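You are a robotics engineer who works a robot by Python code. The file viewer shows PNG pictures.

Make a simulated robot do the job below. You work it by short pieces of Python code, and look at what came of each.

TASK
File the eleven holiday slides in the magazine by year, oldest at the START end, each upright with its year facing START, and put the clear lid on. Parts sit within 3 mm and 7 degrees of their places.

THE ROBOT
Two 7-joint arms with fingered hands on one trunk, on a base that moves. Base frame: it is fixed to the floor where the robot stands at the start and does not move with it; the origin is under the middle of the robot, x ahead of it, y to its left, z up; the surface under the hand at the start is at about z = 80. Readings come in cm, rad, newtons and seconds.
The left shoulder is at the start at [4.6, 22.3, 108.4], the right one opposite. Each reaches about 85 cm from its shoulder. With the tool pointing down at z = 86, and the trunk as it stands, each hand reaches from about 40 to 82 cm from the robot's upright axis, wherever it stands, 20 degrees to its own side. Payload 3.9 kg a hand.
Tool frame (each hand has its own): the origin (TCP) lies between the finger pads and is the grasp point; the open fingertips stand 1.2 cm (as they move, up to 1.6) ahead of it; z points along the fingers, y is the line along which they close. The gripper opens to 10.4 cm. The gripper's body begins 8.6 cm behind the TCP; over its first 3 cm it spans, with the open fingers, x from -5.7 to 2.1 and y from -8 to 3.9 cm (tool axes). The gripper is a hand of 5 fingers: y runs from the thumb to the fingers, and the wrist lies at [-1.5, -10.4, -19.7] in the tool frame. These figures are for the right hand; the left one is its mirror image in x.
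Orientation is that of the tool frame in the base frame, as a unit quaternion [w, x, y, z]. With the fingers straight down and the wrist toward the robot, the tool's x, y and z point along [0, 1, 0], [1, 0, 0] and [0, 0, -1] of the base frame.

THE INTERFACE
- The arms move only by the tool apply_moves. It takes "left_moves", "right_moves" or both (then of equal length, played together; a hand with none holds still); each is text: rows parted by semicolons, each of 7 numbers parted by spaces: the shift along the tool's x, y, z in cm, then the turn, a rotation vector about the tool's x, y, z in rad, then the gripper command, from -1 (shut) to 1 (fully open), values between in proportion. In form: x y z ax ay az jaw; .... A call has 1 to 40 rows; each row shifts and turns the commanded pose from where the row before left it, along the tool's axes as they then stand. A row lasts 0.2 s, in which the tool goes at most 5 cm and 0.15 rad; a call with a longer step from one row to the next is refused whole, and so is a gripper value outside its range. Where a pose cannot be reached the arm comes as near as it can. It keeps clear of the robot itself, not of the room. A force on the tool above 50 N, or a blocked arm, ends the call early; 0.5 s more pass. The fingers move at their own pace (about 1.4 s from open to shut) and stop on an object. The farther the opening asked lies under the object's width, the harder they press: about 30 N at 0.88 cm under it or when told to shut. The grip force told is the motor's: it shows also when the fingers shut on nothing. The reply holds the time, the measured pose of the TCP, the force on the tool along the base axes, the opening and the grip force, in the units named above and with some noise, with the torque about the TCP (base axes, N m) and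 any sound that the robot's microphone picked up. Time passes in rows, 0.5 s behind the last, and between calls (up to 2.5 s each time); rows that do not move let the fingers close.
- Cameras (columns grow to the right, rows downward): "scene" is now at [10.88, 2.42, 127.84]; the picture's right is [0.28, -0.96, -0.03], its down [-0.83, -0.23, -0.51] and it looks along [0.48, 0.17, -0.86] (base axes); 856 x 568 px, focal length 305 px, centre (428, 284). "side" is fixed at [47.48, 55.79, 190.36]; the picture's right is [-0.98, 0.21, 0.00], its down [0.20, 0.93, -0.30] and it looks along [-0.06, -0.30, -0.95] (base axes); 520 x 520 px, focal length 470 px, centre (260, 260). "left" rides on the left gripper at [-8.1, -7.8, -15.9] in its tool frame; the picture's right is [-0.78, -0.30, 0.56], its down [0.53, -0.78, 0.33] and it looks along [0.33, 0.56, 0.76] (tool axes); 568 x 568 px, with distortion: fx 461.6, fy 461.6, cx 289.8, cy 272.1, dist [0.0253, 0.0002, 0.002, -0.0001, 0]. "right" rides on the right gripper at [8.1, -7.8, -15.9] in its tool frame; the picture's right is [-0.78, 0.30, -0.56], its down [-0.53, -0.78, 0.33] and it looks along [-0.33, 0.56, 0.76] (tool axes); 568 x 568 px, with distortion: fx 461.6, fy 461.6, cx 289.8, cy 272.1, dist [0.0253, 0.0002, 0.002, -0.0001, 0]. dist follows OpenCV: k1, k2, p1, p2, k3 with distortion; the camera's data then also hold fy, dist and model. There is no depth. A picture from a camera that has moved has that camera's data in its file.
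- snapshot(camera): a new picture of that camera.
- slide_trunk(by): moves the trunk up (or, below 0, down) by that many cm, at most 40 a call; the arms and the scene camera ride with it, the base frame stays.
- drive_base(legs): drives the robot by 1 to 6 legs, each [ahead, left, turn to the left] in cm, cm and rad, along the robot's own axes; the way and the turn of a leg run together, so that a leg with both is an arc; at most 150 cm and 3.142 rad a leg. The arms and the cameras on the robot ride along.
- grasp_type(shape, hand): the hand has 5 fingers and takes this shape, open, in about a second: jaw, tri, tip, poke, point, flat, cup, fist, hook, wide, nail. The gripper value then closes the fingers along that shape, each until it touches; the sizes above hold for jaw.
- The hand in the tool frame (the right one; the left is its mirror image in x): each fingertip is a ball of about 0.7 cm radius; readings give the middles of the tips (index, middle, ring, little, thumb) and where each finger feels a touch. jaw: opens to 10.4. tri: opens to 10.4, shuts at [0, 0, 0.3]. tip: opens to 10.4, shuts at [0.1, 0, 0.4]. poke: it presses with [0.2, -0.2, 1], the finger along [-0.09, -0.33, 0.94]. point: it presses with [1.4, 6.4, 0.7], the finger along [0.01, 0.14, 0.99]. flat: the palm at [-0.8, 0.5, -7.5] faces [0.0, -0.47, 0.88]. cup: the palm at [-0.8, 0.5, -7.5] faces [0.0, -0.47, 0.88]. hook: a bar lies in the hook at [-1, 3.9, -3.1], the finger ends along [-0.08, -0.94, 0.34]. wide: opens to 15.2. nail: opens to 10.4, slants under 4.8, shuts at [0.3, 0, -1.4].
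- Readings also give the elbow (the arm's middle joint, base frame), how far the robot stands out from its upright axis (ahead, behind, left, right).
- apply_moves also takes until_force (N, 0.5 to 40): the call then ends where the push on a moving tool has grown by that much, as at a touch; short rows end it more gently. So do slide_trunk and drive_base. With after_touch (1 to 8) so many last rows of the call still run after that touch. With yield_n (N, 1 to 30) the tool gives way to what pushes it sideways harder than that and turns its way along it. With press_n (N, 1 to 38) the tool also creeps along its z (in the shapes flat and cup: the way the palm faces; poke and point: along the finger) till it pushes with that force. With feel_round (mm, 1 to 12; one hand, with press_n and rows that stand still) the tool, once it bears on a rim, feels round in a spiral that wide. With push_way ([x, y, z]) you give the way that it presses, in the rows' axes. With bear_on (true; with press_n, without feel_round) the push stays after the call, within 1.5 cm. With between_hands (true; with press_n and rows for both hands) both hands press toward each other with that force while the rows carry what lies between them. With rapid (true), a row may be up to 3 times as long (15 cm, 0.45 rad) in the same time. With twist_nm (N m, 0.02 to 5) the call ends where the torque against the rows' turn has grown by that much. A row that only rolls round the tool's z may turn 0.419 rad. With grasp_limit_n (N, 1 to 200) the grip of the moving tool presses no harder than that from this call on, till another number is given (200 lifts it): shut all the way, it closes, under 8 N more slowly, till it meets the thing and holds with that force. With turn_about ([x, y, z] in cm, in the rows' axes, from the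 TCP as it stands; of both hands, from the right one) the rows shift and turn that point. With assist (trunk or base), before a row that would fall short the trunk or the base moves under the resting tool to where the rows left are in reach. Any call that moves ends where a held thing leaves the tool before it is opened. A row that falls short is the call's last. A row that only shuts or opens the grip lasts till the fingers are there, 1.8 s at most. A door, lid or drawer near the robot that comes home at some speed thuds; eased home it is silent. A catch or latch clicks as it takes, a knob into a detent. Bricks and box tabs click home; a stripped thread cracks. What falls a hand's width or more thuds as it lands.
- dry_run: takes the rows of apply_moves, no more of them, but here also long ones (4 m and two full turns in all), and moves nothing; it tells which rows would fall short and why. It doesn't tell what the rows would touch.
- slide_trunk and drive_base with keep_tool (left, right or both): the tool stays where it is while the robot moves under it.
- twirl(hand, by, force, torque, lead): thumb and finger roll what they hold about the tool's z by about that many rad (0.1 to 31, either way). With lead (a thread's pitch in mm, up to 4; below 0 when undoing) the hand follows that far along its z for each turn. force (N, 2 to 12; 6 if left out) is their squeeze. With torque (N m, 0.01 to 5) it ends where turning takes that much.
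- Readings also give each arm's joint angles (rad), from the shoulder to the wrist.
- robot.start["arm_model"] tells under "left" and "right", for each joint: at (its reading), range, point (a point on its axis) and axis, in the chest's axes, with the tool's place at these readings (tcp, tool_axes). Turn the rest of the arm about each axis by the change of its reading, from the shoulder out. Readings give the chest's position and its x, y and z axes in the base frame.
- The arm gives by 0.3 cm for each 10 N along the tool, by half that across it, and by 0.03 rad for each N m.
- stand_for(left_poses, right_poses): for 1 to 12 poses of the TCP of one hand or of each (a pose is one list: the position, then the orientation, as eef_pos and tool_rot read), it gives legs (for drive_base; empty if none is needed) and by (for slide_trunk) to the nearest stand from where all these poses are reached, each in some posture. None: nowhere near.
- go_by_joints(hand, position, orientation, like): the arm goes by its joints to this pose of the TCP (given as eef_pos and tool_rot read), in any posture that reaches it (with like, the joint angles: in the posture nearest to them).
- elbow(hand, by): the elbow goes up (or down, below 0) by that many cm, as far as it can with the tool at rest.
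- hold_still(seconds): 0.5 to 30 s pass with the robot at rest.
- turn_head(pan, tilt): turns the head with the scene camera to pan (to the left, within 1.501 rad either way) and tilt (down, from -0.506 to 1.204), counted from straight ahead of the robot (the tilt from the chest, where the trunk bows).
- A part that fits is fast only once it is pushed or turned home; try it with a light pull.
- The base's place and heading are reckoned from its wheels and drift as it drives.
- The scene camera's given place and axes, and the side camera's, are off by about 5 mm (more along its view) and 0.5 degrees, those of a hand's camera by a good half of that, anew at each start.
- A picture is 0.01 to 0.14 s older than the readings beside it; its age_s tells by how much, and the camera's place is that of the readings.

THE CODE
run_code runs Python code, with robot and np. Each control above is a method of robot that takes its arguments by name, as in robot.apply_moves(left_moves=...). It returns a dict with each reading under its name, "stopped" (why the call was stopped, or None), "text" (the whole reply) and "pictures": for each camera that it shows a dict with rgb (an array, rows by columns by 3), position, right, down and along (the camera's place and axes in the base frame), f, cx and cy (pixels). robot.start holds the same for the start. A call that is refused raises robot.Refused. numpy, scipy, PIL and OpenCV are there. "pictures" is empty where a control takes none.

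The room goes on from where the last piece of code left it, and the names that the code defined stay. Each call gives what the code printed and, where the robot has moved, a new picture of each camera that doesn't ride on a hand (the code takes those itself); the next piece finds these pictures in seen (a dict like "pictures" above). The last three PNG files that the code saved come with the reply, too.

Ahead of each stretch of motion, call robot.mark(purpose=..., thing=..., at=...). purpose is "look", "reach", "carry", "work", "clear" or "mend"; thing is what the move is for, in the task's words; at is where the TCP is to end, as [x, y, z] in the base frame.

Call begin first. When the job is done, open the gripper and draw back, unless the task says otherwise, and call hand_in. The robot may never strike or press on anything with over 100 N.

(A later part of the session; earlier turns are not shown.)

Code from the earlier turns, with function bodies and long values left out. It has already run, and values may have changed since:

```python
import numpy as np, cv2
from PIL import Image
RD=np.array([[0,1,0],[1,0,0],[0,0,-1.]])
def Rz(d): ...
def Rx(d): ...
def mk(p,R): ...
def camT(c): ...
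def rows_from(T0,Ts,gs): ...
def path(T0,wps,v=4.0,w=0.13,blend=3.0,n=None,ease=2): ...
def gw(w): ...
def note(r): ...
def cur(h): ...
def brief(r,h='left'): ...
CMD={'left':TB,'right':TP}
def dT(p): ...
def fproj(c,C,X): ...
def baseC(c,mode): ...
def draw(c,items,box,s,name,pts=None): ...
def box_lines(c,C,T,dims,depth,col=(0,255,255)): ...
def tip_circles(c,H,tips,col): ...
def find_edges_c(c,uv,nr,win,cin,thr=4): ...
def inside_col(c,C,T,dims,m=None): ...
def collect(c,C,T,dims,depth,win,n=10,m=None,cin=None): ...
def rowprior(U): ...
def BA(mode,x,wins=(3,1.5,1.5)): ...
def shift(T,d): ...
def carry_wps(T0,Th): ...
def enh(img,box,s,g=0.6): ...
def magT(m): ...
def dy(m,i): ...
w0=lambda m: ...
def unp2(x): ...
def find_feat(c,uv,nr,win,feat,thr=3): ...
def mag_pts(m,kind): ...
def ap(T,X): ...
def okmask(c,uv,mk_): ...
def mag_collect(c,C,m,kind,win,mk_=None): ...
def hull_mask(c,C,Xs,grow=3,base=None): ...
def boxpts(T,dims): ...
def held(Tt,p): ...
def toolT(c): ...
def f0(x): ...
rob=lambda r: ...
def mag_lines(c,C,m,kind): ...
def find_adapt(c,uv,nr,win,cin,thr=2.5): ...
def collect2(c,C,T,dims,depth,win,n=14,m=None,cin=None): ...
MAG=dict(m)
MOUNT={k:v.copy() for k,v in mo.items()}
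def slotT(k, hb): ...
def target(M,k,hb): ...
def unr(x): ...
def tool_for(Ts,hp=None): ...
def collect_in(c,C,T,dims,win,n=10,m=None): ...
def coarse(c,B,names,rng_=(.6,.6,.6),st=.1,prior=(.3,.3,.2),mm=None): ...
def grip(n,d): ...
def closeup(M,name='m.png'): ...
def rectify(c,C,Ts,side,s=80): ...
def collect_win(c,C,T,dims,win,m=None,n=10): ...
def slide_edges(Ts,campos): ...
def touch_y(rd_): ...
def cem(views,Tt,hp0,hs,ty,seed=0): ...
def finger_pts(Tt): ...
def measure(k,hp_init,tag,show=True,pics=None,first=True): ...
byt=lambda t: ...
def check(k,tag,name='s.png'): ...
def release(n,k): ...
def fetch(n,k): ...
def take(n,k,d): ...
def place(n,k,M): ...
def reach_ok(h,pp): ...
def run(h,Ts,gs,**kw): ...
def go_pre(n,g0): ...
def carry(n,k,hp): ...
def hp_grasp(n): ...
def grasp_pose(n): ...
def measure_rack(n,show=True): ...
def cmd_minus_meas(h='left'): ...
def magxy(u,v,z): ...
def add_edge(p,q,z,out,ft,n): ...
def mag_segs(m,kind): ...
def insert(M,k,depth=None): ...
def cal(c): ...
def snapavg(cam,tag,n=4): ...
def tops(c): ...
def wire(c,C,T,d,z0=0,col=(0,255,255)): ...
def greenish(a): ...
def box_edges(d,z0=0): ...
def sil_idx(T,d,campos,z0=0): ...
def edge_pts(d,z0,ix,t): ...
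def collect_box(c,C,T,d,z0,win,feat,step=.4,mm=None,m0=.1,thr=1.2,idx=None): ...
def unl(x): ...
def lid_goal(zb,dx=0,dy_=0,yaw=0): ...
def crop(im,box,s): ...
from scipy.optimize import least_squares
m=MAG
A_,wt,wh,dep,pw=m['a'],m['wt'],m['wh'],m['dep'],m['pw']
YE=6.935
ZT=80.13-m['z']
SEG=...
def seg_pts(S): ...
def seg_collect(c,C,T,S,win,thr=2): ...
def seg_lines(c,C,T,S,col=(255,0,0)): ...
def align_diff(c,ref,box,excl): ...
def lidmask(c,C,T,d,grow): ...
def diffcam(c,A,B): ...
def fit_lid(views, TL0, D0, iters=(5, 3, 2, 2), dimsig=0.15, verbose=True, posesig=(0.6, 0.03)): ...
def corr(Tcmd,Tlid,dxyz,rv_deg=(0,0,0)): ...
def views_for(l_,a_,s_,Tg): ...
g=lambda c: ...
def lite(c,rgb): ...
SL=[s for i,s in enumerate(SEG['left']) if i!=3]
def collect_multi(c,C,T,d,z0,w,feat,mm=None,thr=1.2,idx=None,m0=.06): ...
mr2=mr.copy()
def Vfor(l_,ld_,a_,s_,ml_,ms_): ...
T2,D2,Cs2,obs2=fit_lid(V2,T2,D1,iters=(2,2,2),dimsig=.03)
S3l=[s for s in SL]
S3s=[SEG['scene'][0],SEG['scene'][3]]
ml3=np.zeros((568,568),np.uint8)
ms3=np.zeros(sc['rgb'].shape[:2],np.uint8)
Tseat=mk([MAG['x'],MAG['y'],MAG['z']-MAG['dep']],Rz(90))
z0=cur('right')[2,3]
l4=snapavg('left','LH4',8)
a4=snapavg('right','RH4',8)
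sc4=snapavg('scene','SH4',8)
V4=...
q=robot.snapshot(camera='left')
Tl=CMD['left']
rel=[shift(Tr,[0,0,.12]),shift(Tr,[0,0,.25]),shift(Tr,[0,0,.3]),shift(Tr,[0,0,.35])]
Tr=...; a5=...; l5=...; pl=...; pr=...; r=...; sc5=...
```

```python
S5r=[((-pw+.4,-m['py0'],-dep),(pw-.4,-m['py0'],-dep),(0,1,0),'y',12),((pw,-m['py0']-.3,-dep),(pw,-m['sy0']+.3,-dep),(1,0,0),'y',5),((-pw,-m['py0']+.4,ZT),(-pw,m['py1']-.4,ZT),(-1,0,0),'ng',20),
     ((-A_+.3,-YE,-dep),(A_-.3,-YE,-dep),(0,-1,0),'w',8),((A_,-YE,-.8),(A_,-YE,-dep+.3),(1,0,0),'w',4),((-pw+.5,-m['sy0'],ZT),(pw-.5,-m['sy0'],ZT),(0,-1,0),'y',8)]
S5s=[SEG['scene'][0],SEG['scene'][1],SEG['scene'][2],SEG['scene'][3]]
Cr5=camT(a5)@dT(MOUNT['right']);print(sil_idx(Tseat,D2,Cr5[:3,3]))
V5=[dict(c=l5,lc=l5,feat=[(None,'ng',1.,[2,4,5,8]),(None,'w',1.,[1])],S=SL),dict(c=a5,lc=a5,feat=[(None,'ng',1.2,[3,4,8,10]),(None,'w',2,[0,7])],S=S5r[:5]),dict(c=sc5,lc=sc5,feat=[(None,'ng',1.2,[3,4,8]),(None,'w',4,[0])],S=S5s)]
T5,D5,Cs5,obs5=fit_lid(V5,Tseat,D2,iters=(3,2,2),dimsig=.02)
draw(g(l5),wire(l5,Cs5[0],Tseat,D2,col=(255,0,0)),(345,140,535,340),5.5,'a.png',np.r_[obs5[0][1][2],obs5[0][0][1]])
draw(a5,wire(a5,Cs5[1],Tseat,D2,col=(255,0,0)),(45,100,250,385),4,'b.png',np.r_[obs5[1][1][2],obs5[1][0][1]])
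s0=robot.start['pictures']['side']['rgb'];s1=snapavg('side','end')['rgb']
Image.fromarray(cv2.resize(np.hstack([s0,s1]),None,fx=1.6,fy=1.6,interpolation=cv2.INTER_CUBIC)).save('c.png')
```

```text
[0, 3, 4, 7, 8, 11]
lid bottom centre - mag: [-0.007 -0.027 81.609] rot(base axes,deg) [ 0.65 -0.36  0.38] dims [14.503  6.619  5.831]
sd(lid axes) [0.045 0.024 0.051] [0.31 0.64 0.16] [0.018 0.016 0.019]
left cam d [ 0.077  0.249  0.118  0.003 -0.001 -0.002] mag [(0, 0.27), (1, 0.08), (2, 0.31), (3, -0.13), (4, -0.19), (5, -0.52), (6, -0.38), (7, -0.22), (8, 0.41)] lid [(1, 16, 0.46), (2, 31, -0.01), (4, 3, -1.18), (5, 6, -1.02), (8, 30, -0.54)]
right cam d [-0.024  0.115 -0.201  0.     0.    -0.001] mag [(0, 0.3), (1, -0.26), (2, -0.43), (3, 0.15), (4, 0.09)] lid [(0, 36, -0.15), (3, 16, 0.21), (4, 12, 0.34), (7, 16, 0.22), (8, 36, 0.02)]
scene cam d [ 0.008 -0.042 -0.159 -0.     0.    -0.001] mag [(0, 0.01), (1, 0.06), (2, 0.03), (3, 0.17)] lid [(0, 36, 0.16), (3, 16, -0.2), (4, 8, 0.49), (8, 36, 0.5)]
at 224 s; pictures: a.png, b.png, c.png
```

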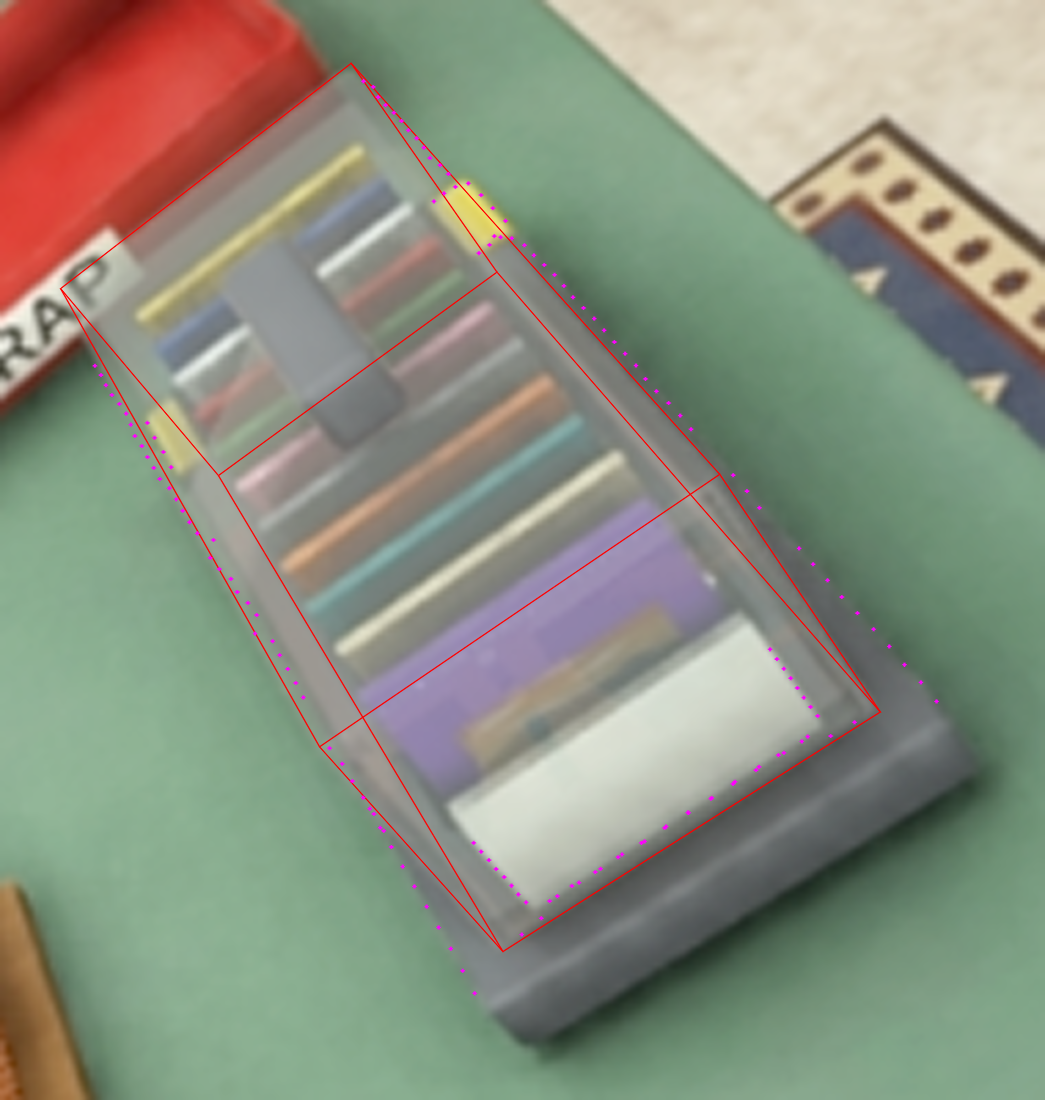

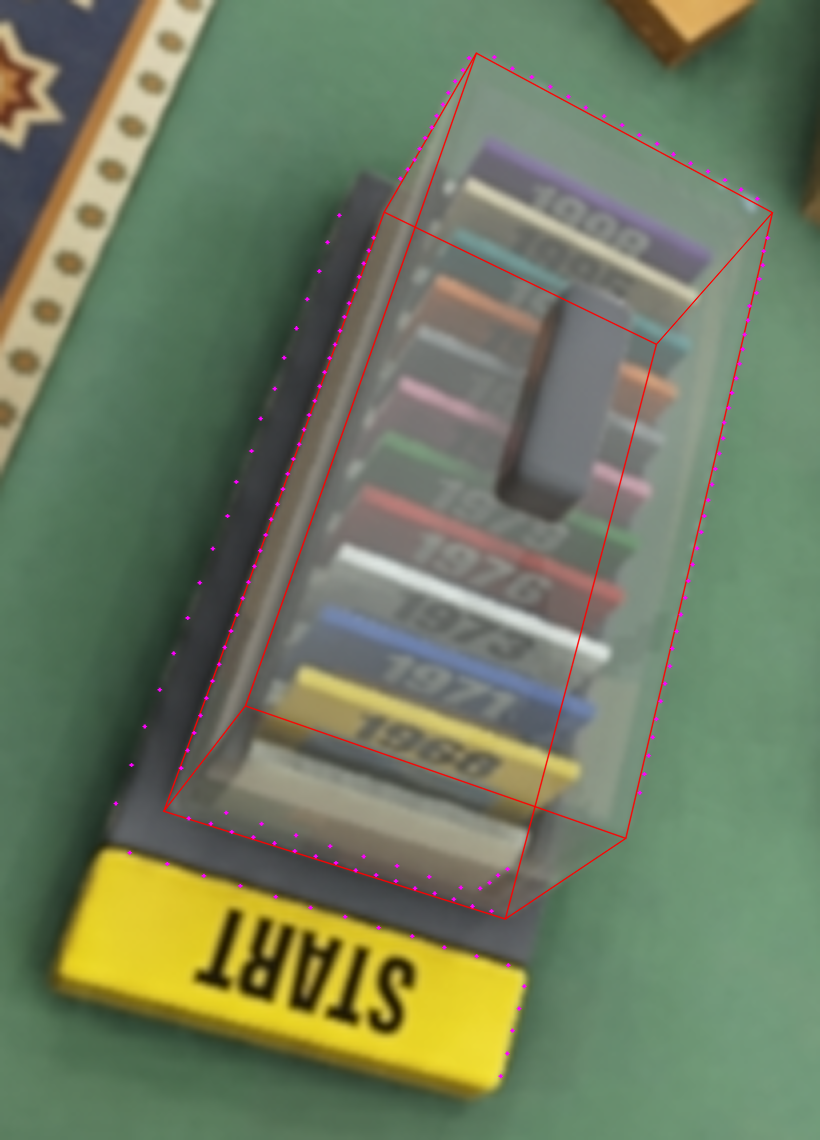

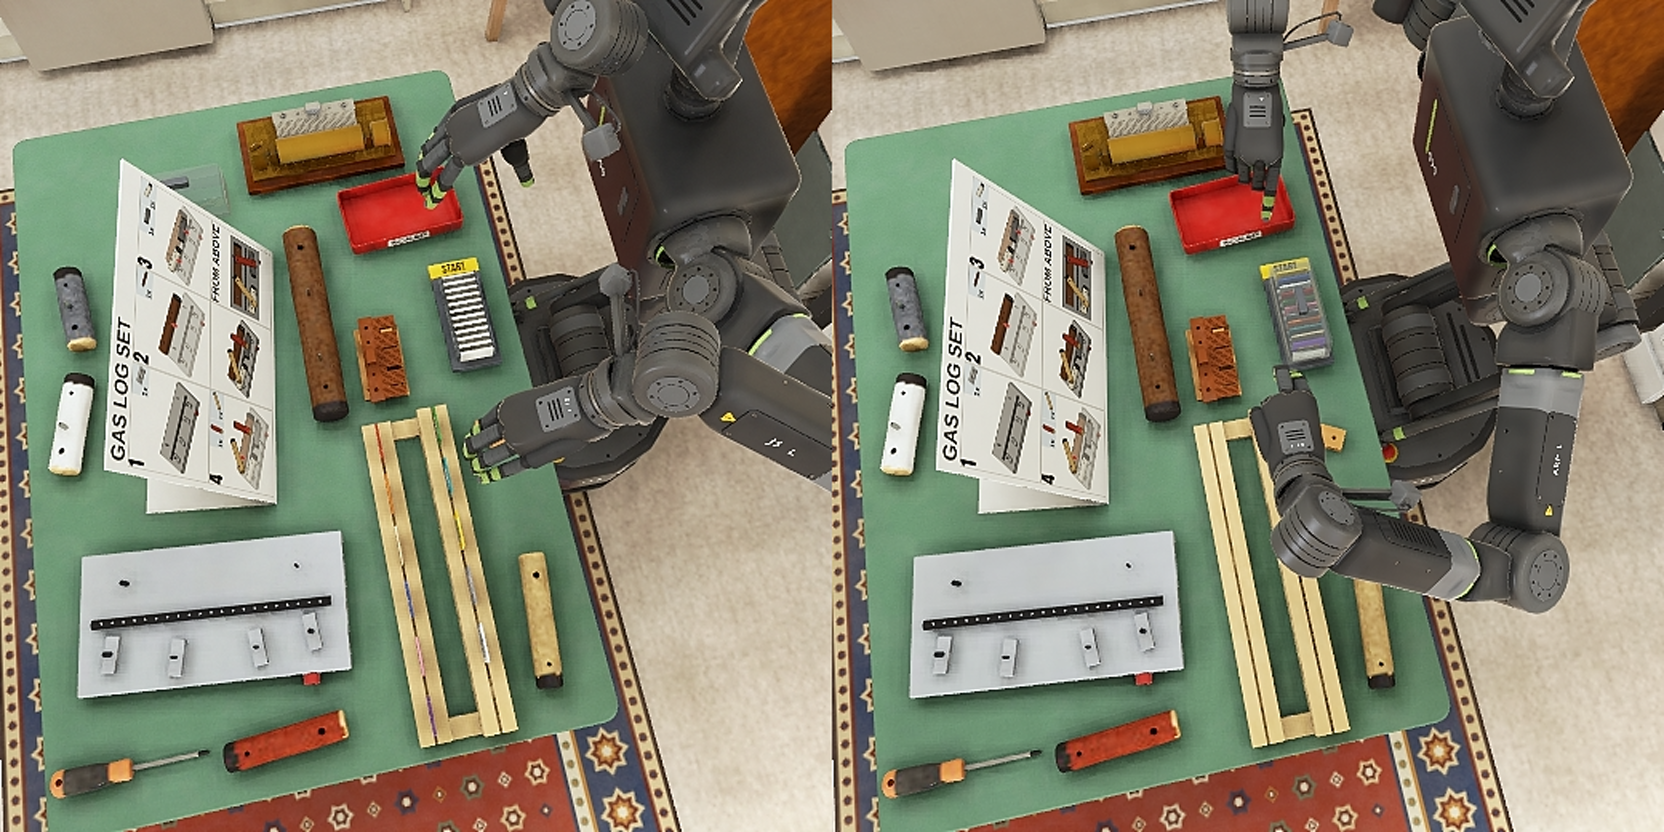

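```python
def fit_cam(c,S,iters=(3,2,2)):
    C0=camT(c)@dT(MOUNT[c['cam']]);x=np.zeros(6);TM=magT(MAG)
    for w in iters:
        o=seg_collect(c,C0@dT(x),TM,S,w)
        w1=np.array([np.sqrt(3/max(3,(o[3]==k).sum())) for k in o[3]])
        f=lambda x:np.r_[rob(((fproj(c,C0@dT(x),ap(TM,o[0]))-o[1])*o[2]).sum(1)/.4)*w1,x/np.array([.15]*3+[.003]*3)]
        x=least_squares(f,x).x
    return C0@dT(x),x
def rect(c,C,O,U,Vv,ur,vr,s=120):
    u=np.arange(ur[0],ur[1],1/s);v=np.arange(vr[1],vr[0],-1/s);uu,vv=np.meshgrid(u,v)
    X=np.array(O)+uu[...,None]*np.array(U)+vv[...,None]*np.array(Vv)
    uv=fproj(c,C,X.reshape(-1,3)).reshape(*uu.shape,2).astype(np.float32)
    im=cv2.remap(c['rgb'],uv[...,0],uv[...,1],cv2.INTER_CUBIC)
    return np.clip((im/255)**.6*330-40,0,255).astype(np.uint8),u,v
zp=MAG['z']-MAG['dep'];ims=[]
for c,S,sy in ((l5,SL,1),(l4,SL,1),(a5,S5r[:5],-1)):
    C,x=fit_cam(c,S);print(c['tag'],x.round(3))
    # the plane of the lid's outer end face, if centred
    im,u,v=rect(c,C,[MAG['x'],MAG['y']+sy*D2[0]/2,zp],[1,0,0],[0,0,1],(-4.4,4.4),(-1.2,1.6))
    im=np.ascontiguousarray(im)
    for xx in (-D2[1]/2,D2[1]/2): j=int((xx-u[0])*120);cv2.line(im,(j,0),(j,25),(255,0,0),1)
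    i=int(v[0]*120)
    for j0 in range(0,im.shape[1],80): cv2.line(im,(j0,i),(j0+14,i),(255,0,0),1)
    ims.append(im)
    for lo,hi in ((-2,2),(-3.15,-2.75),(2.75,3.15)):
        pr_=im[:,(u>lo)&(u<hi)][...,1:].mean((1,2));gr_=np.gradient(cv2.GaussianBlur(pr_[:,None],(1,9),2)[:,0])
        pk=[k for k in range(1,len(v)-1) if abs(gr_[k])>abs(gr_[k-1]) and abs(gr_[k])>=abs(gr_[k+1]) and abs(gr_[k])>.25 and -.6<v[k]<.8]
        print('  x',lo,hi,[(round(float(v[k]),2),round(float(gr_[k]),1)) for k in pk])
Image.fromarray(np.vstack(ims)).save('a.png')
```

```text
LF [ 0.079  0.177  0.009  0.001 -0.002 -0.002]
  x -2 2 [(0.7, -0.7), (0.4, -2.0), (0.02, -2.2), (-0.05, -0.6), (-0.18, 0.4), (-0.24, 0.4), (-0.36, 0.3), (-0.5, 0.3), (-0.59, 0.3)]
  x -3.15 -2.75 [(0.76, -0.8), (0.42, 0.3), (0.06, -1.1), (0.02, -2.6), (-0.02, 0.9), (-0.05, -0.3), (-0.22, 0.3)]
  x 2.75 3.15 [(0.76, -0.7), (0.38, 0.3), (0.07, -0.9), (0.02, -2.7), (-0.02, 1.5), (-0.17, 0.4)]
LH4 [ 0.055  0.141 -0.014  0.001 -0.002 -0.002]
  x -2 2 [(0.72, -0.8), (0.38, -2.6), (0.02, -2.6), (-0.05, -1.4), (-0.17, 0.5), (-0.42, 0.3), (-0.52, 0.3)]
  x -3.15 -2.75 [(0.78, -1.0), (0.41, 0.4), (0.21, -0.3), (0.02, -3.2), (-0.02, 0.3), (-0.05, -0.7), (-0.16, 0.4), (-0.26, 0.3), (-0.32, 0.3)]
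  x 2.75 3.15 [(0.77, -1.0), (0.35, 0.3), (0.16, -0.7), (0.02, -2.5), (-0.02, 1.4), (-0.05, -0.5)]
RF [-0.03   0.087 -0.026 -0.002 -0.001  0.   ]
  x -2 2 [(0.08, -0.6), (0.02, -1.7), (-0.02, 0.7), (-0.05, -0.4)]
  x -3.15 -2.75 [(0.02, -2.8), (-0.02, 2.0), (-0.05, -0.4)]
  x 2.75 3.15 [(0.18, -0.4), (0.09, -0.4), (0.02, -2.5), (-0.02, 1.9)]
at 224 s; pictures: a.png
```

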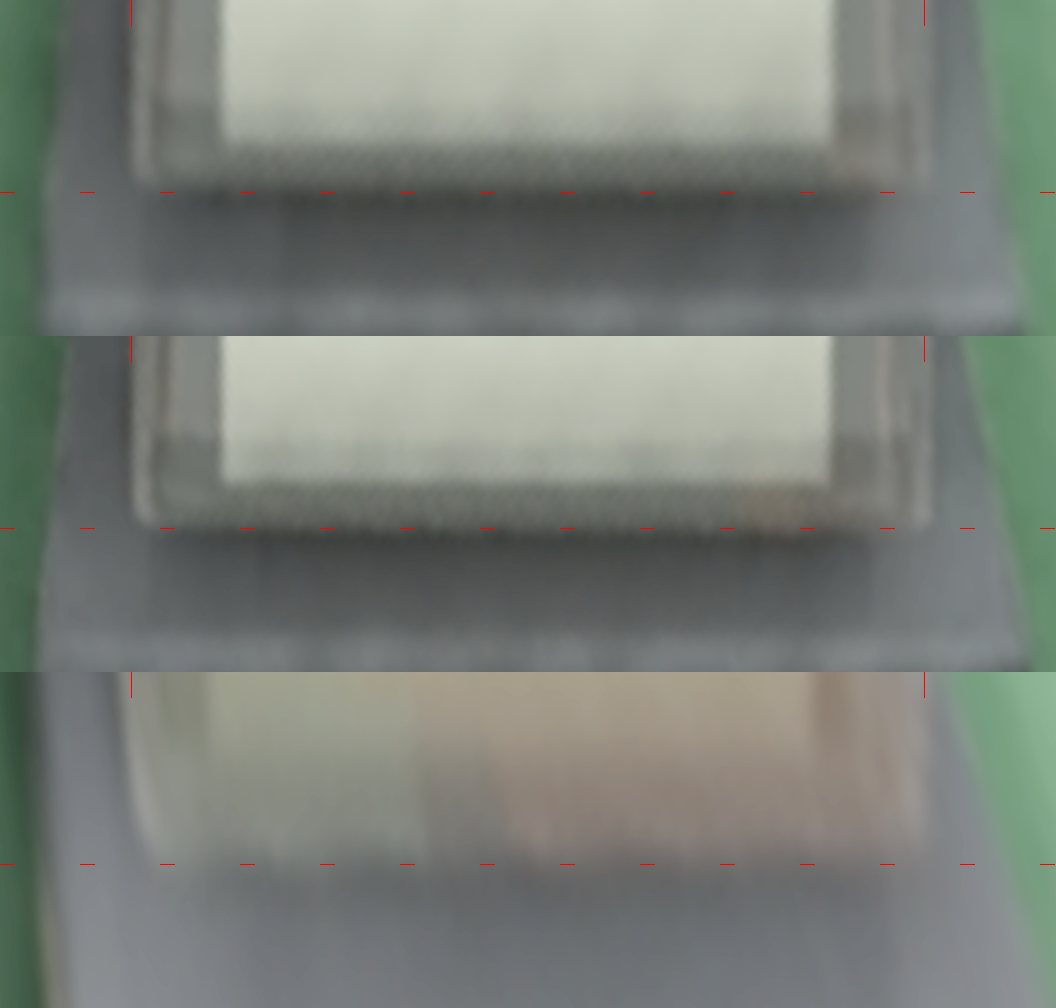

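Request:
hand_in()

```text
Handed in.
```

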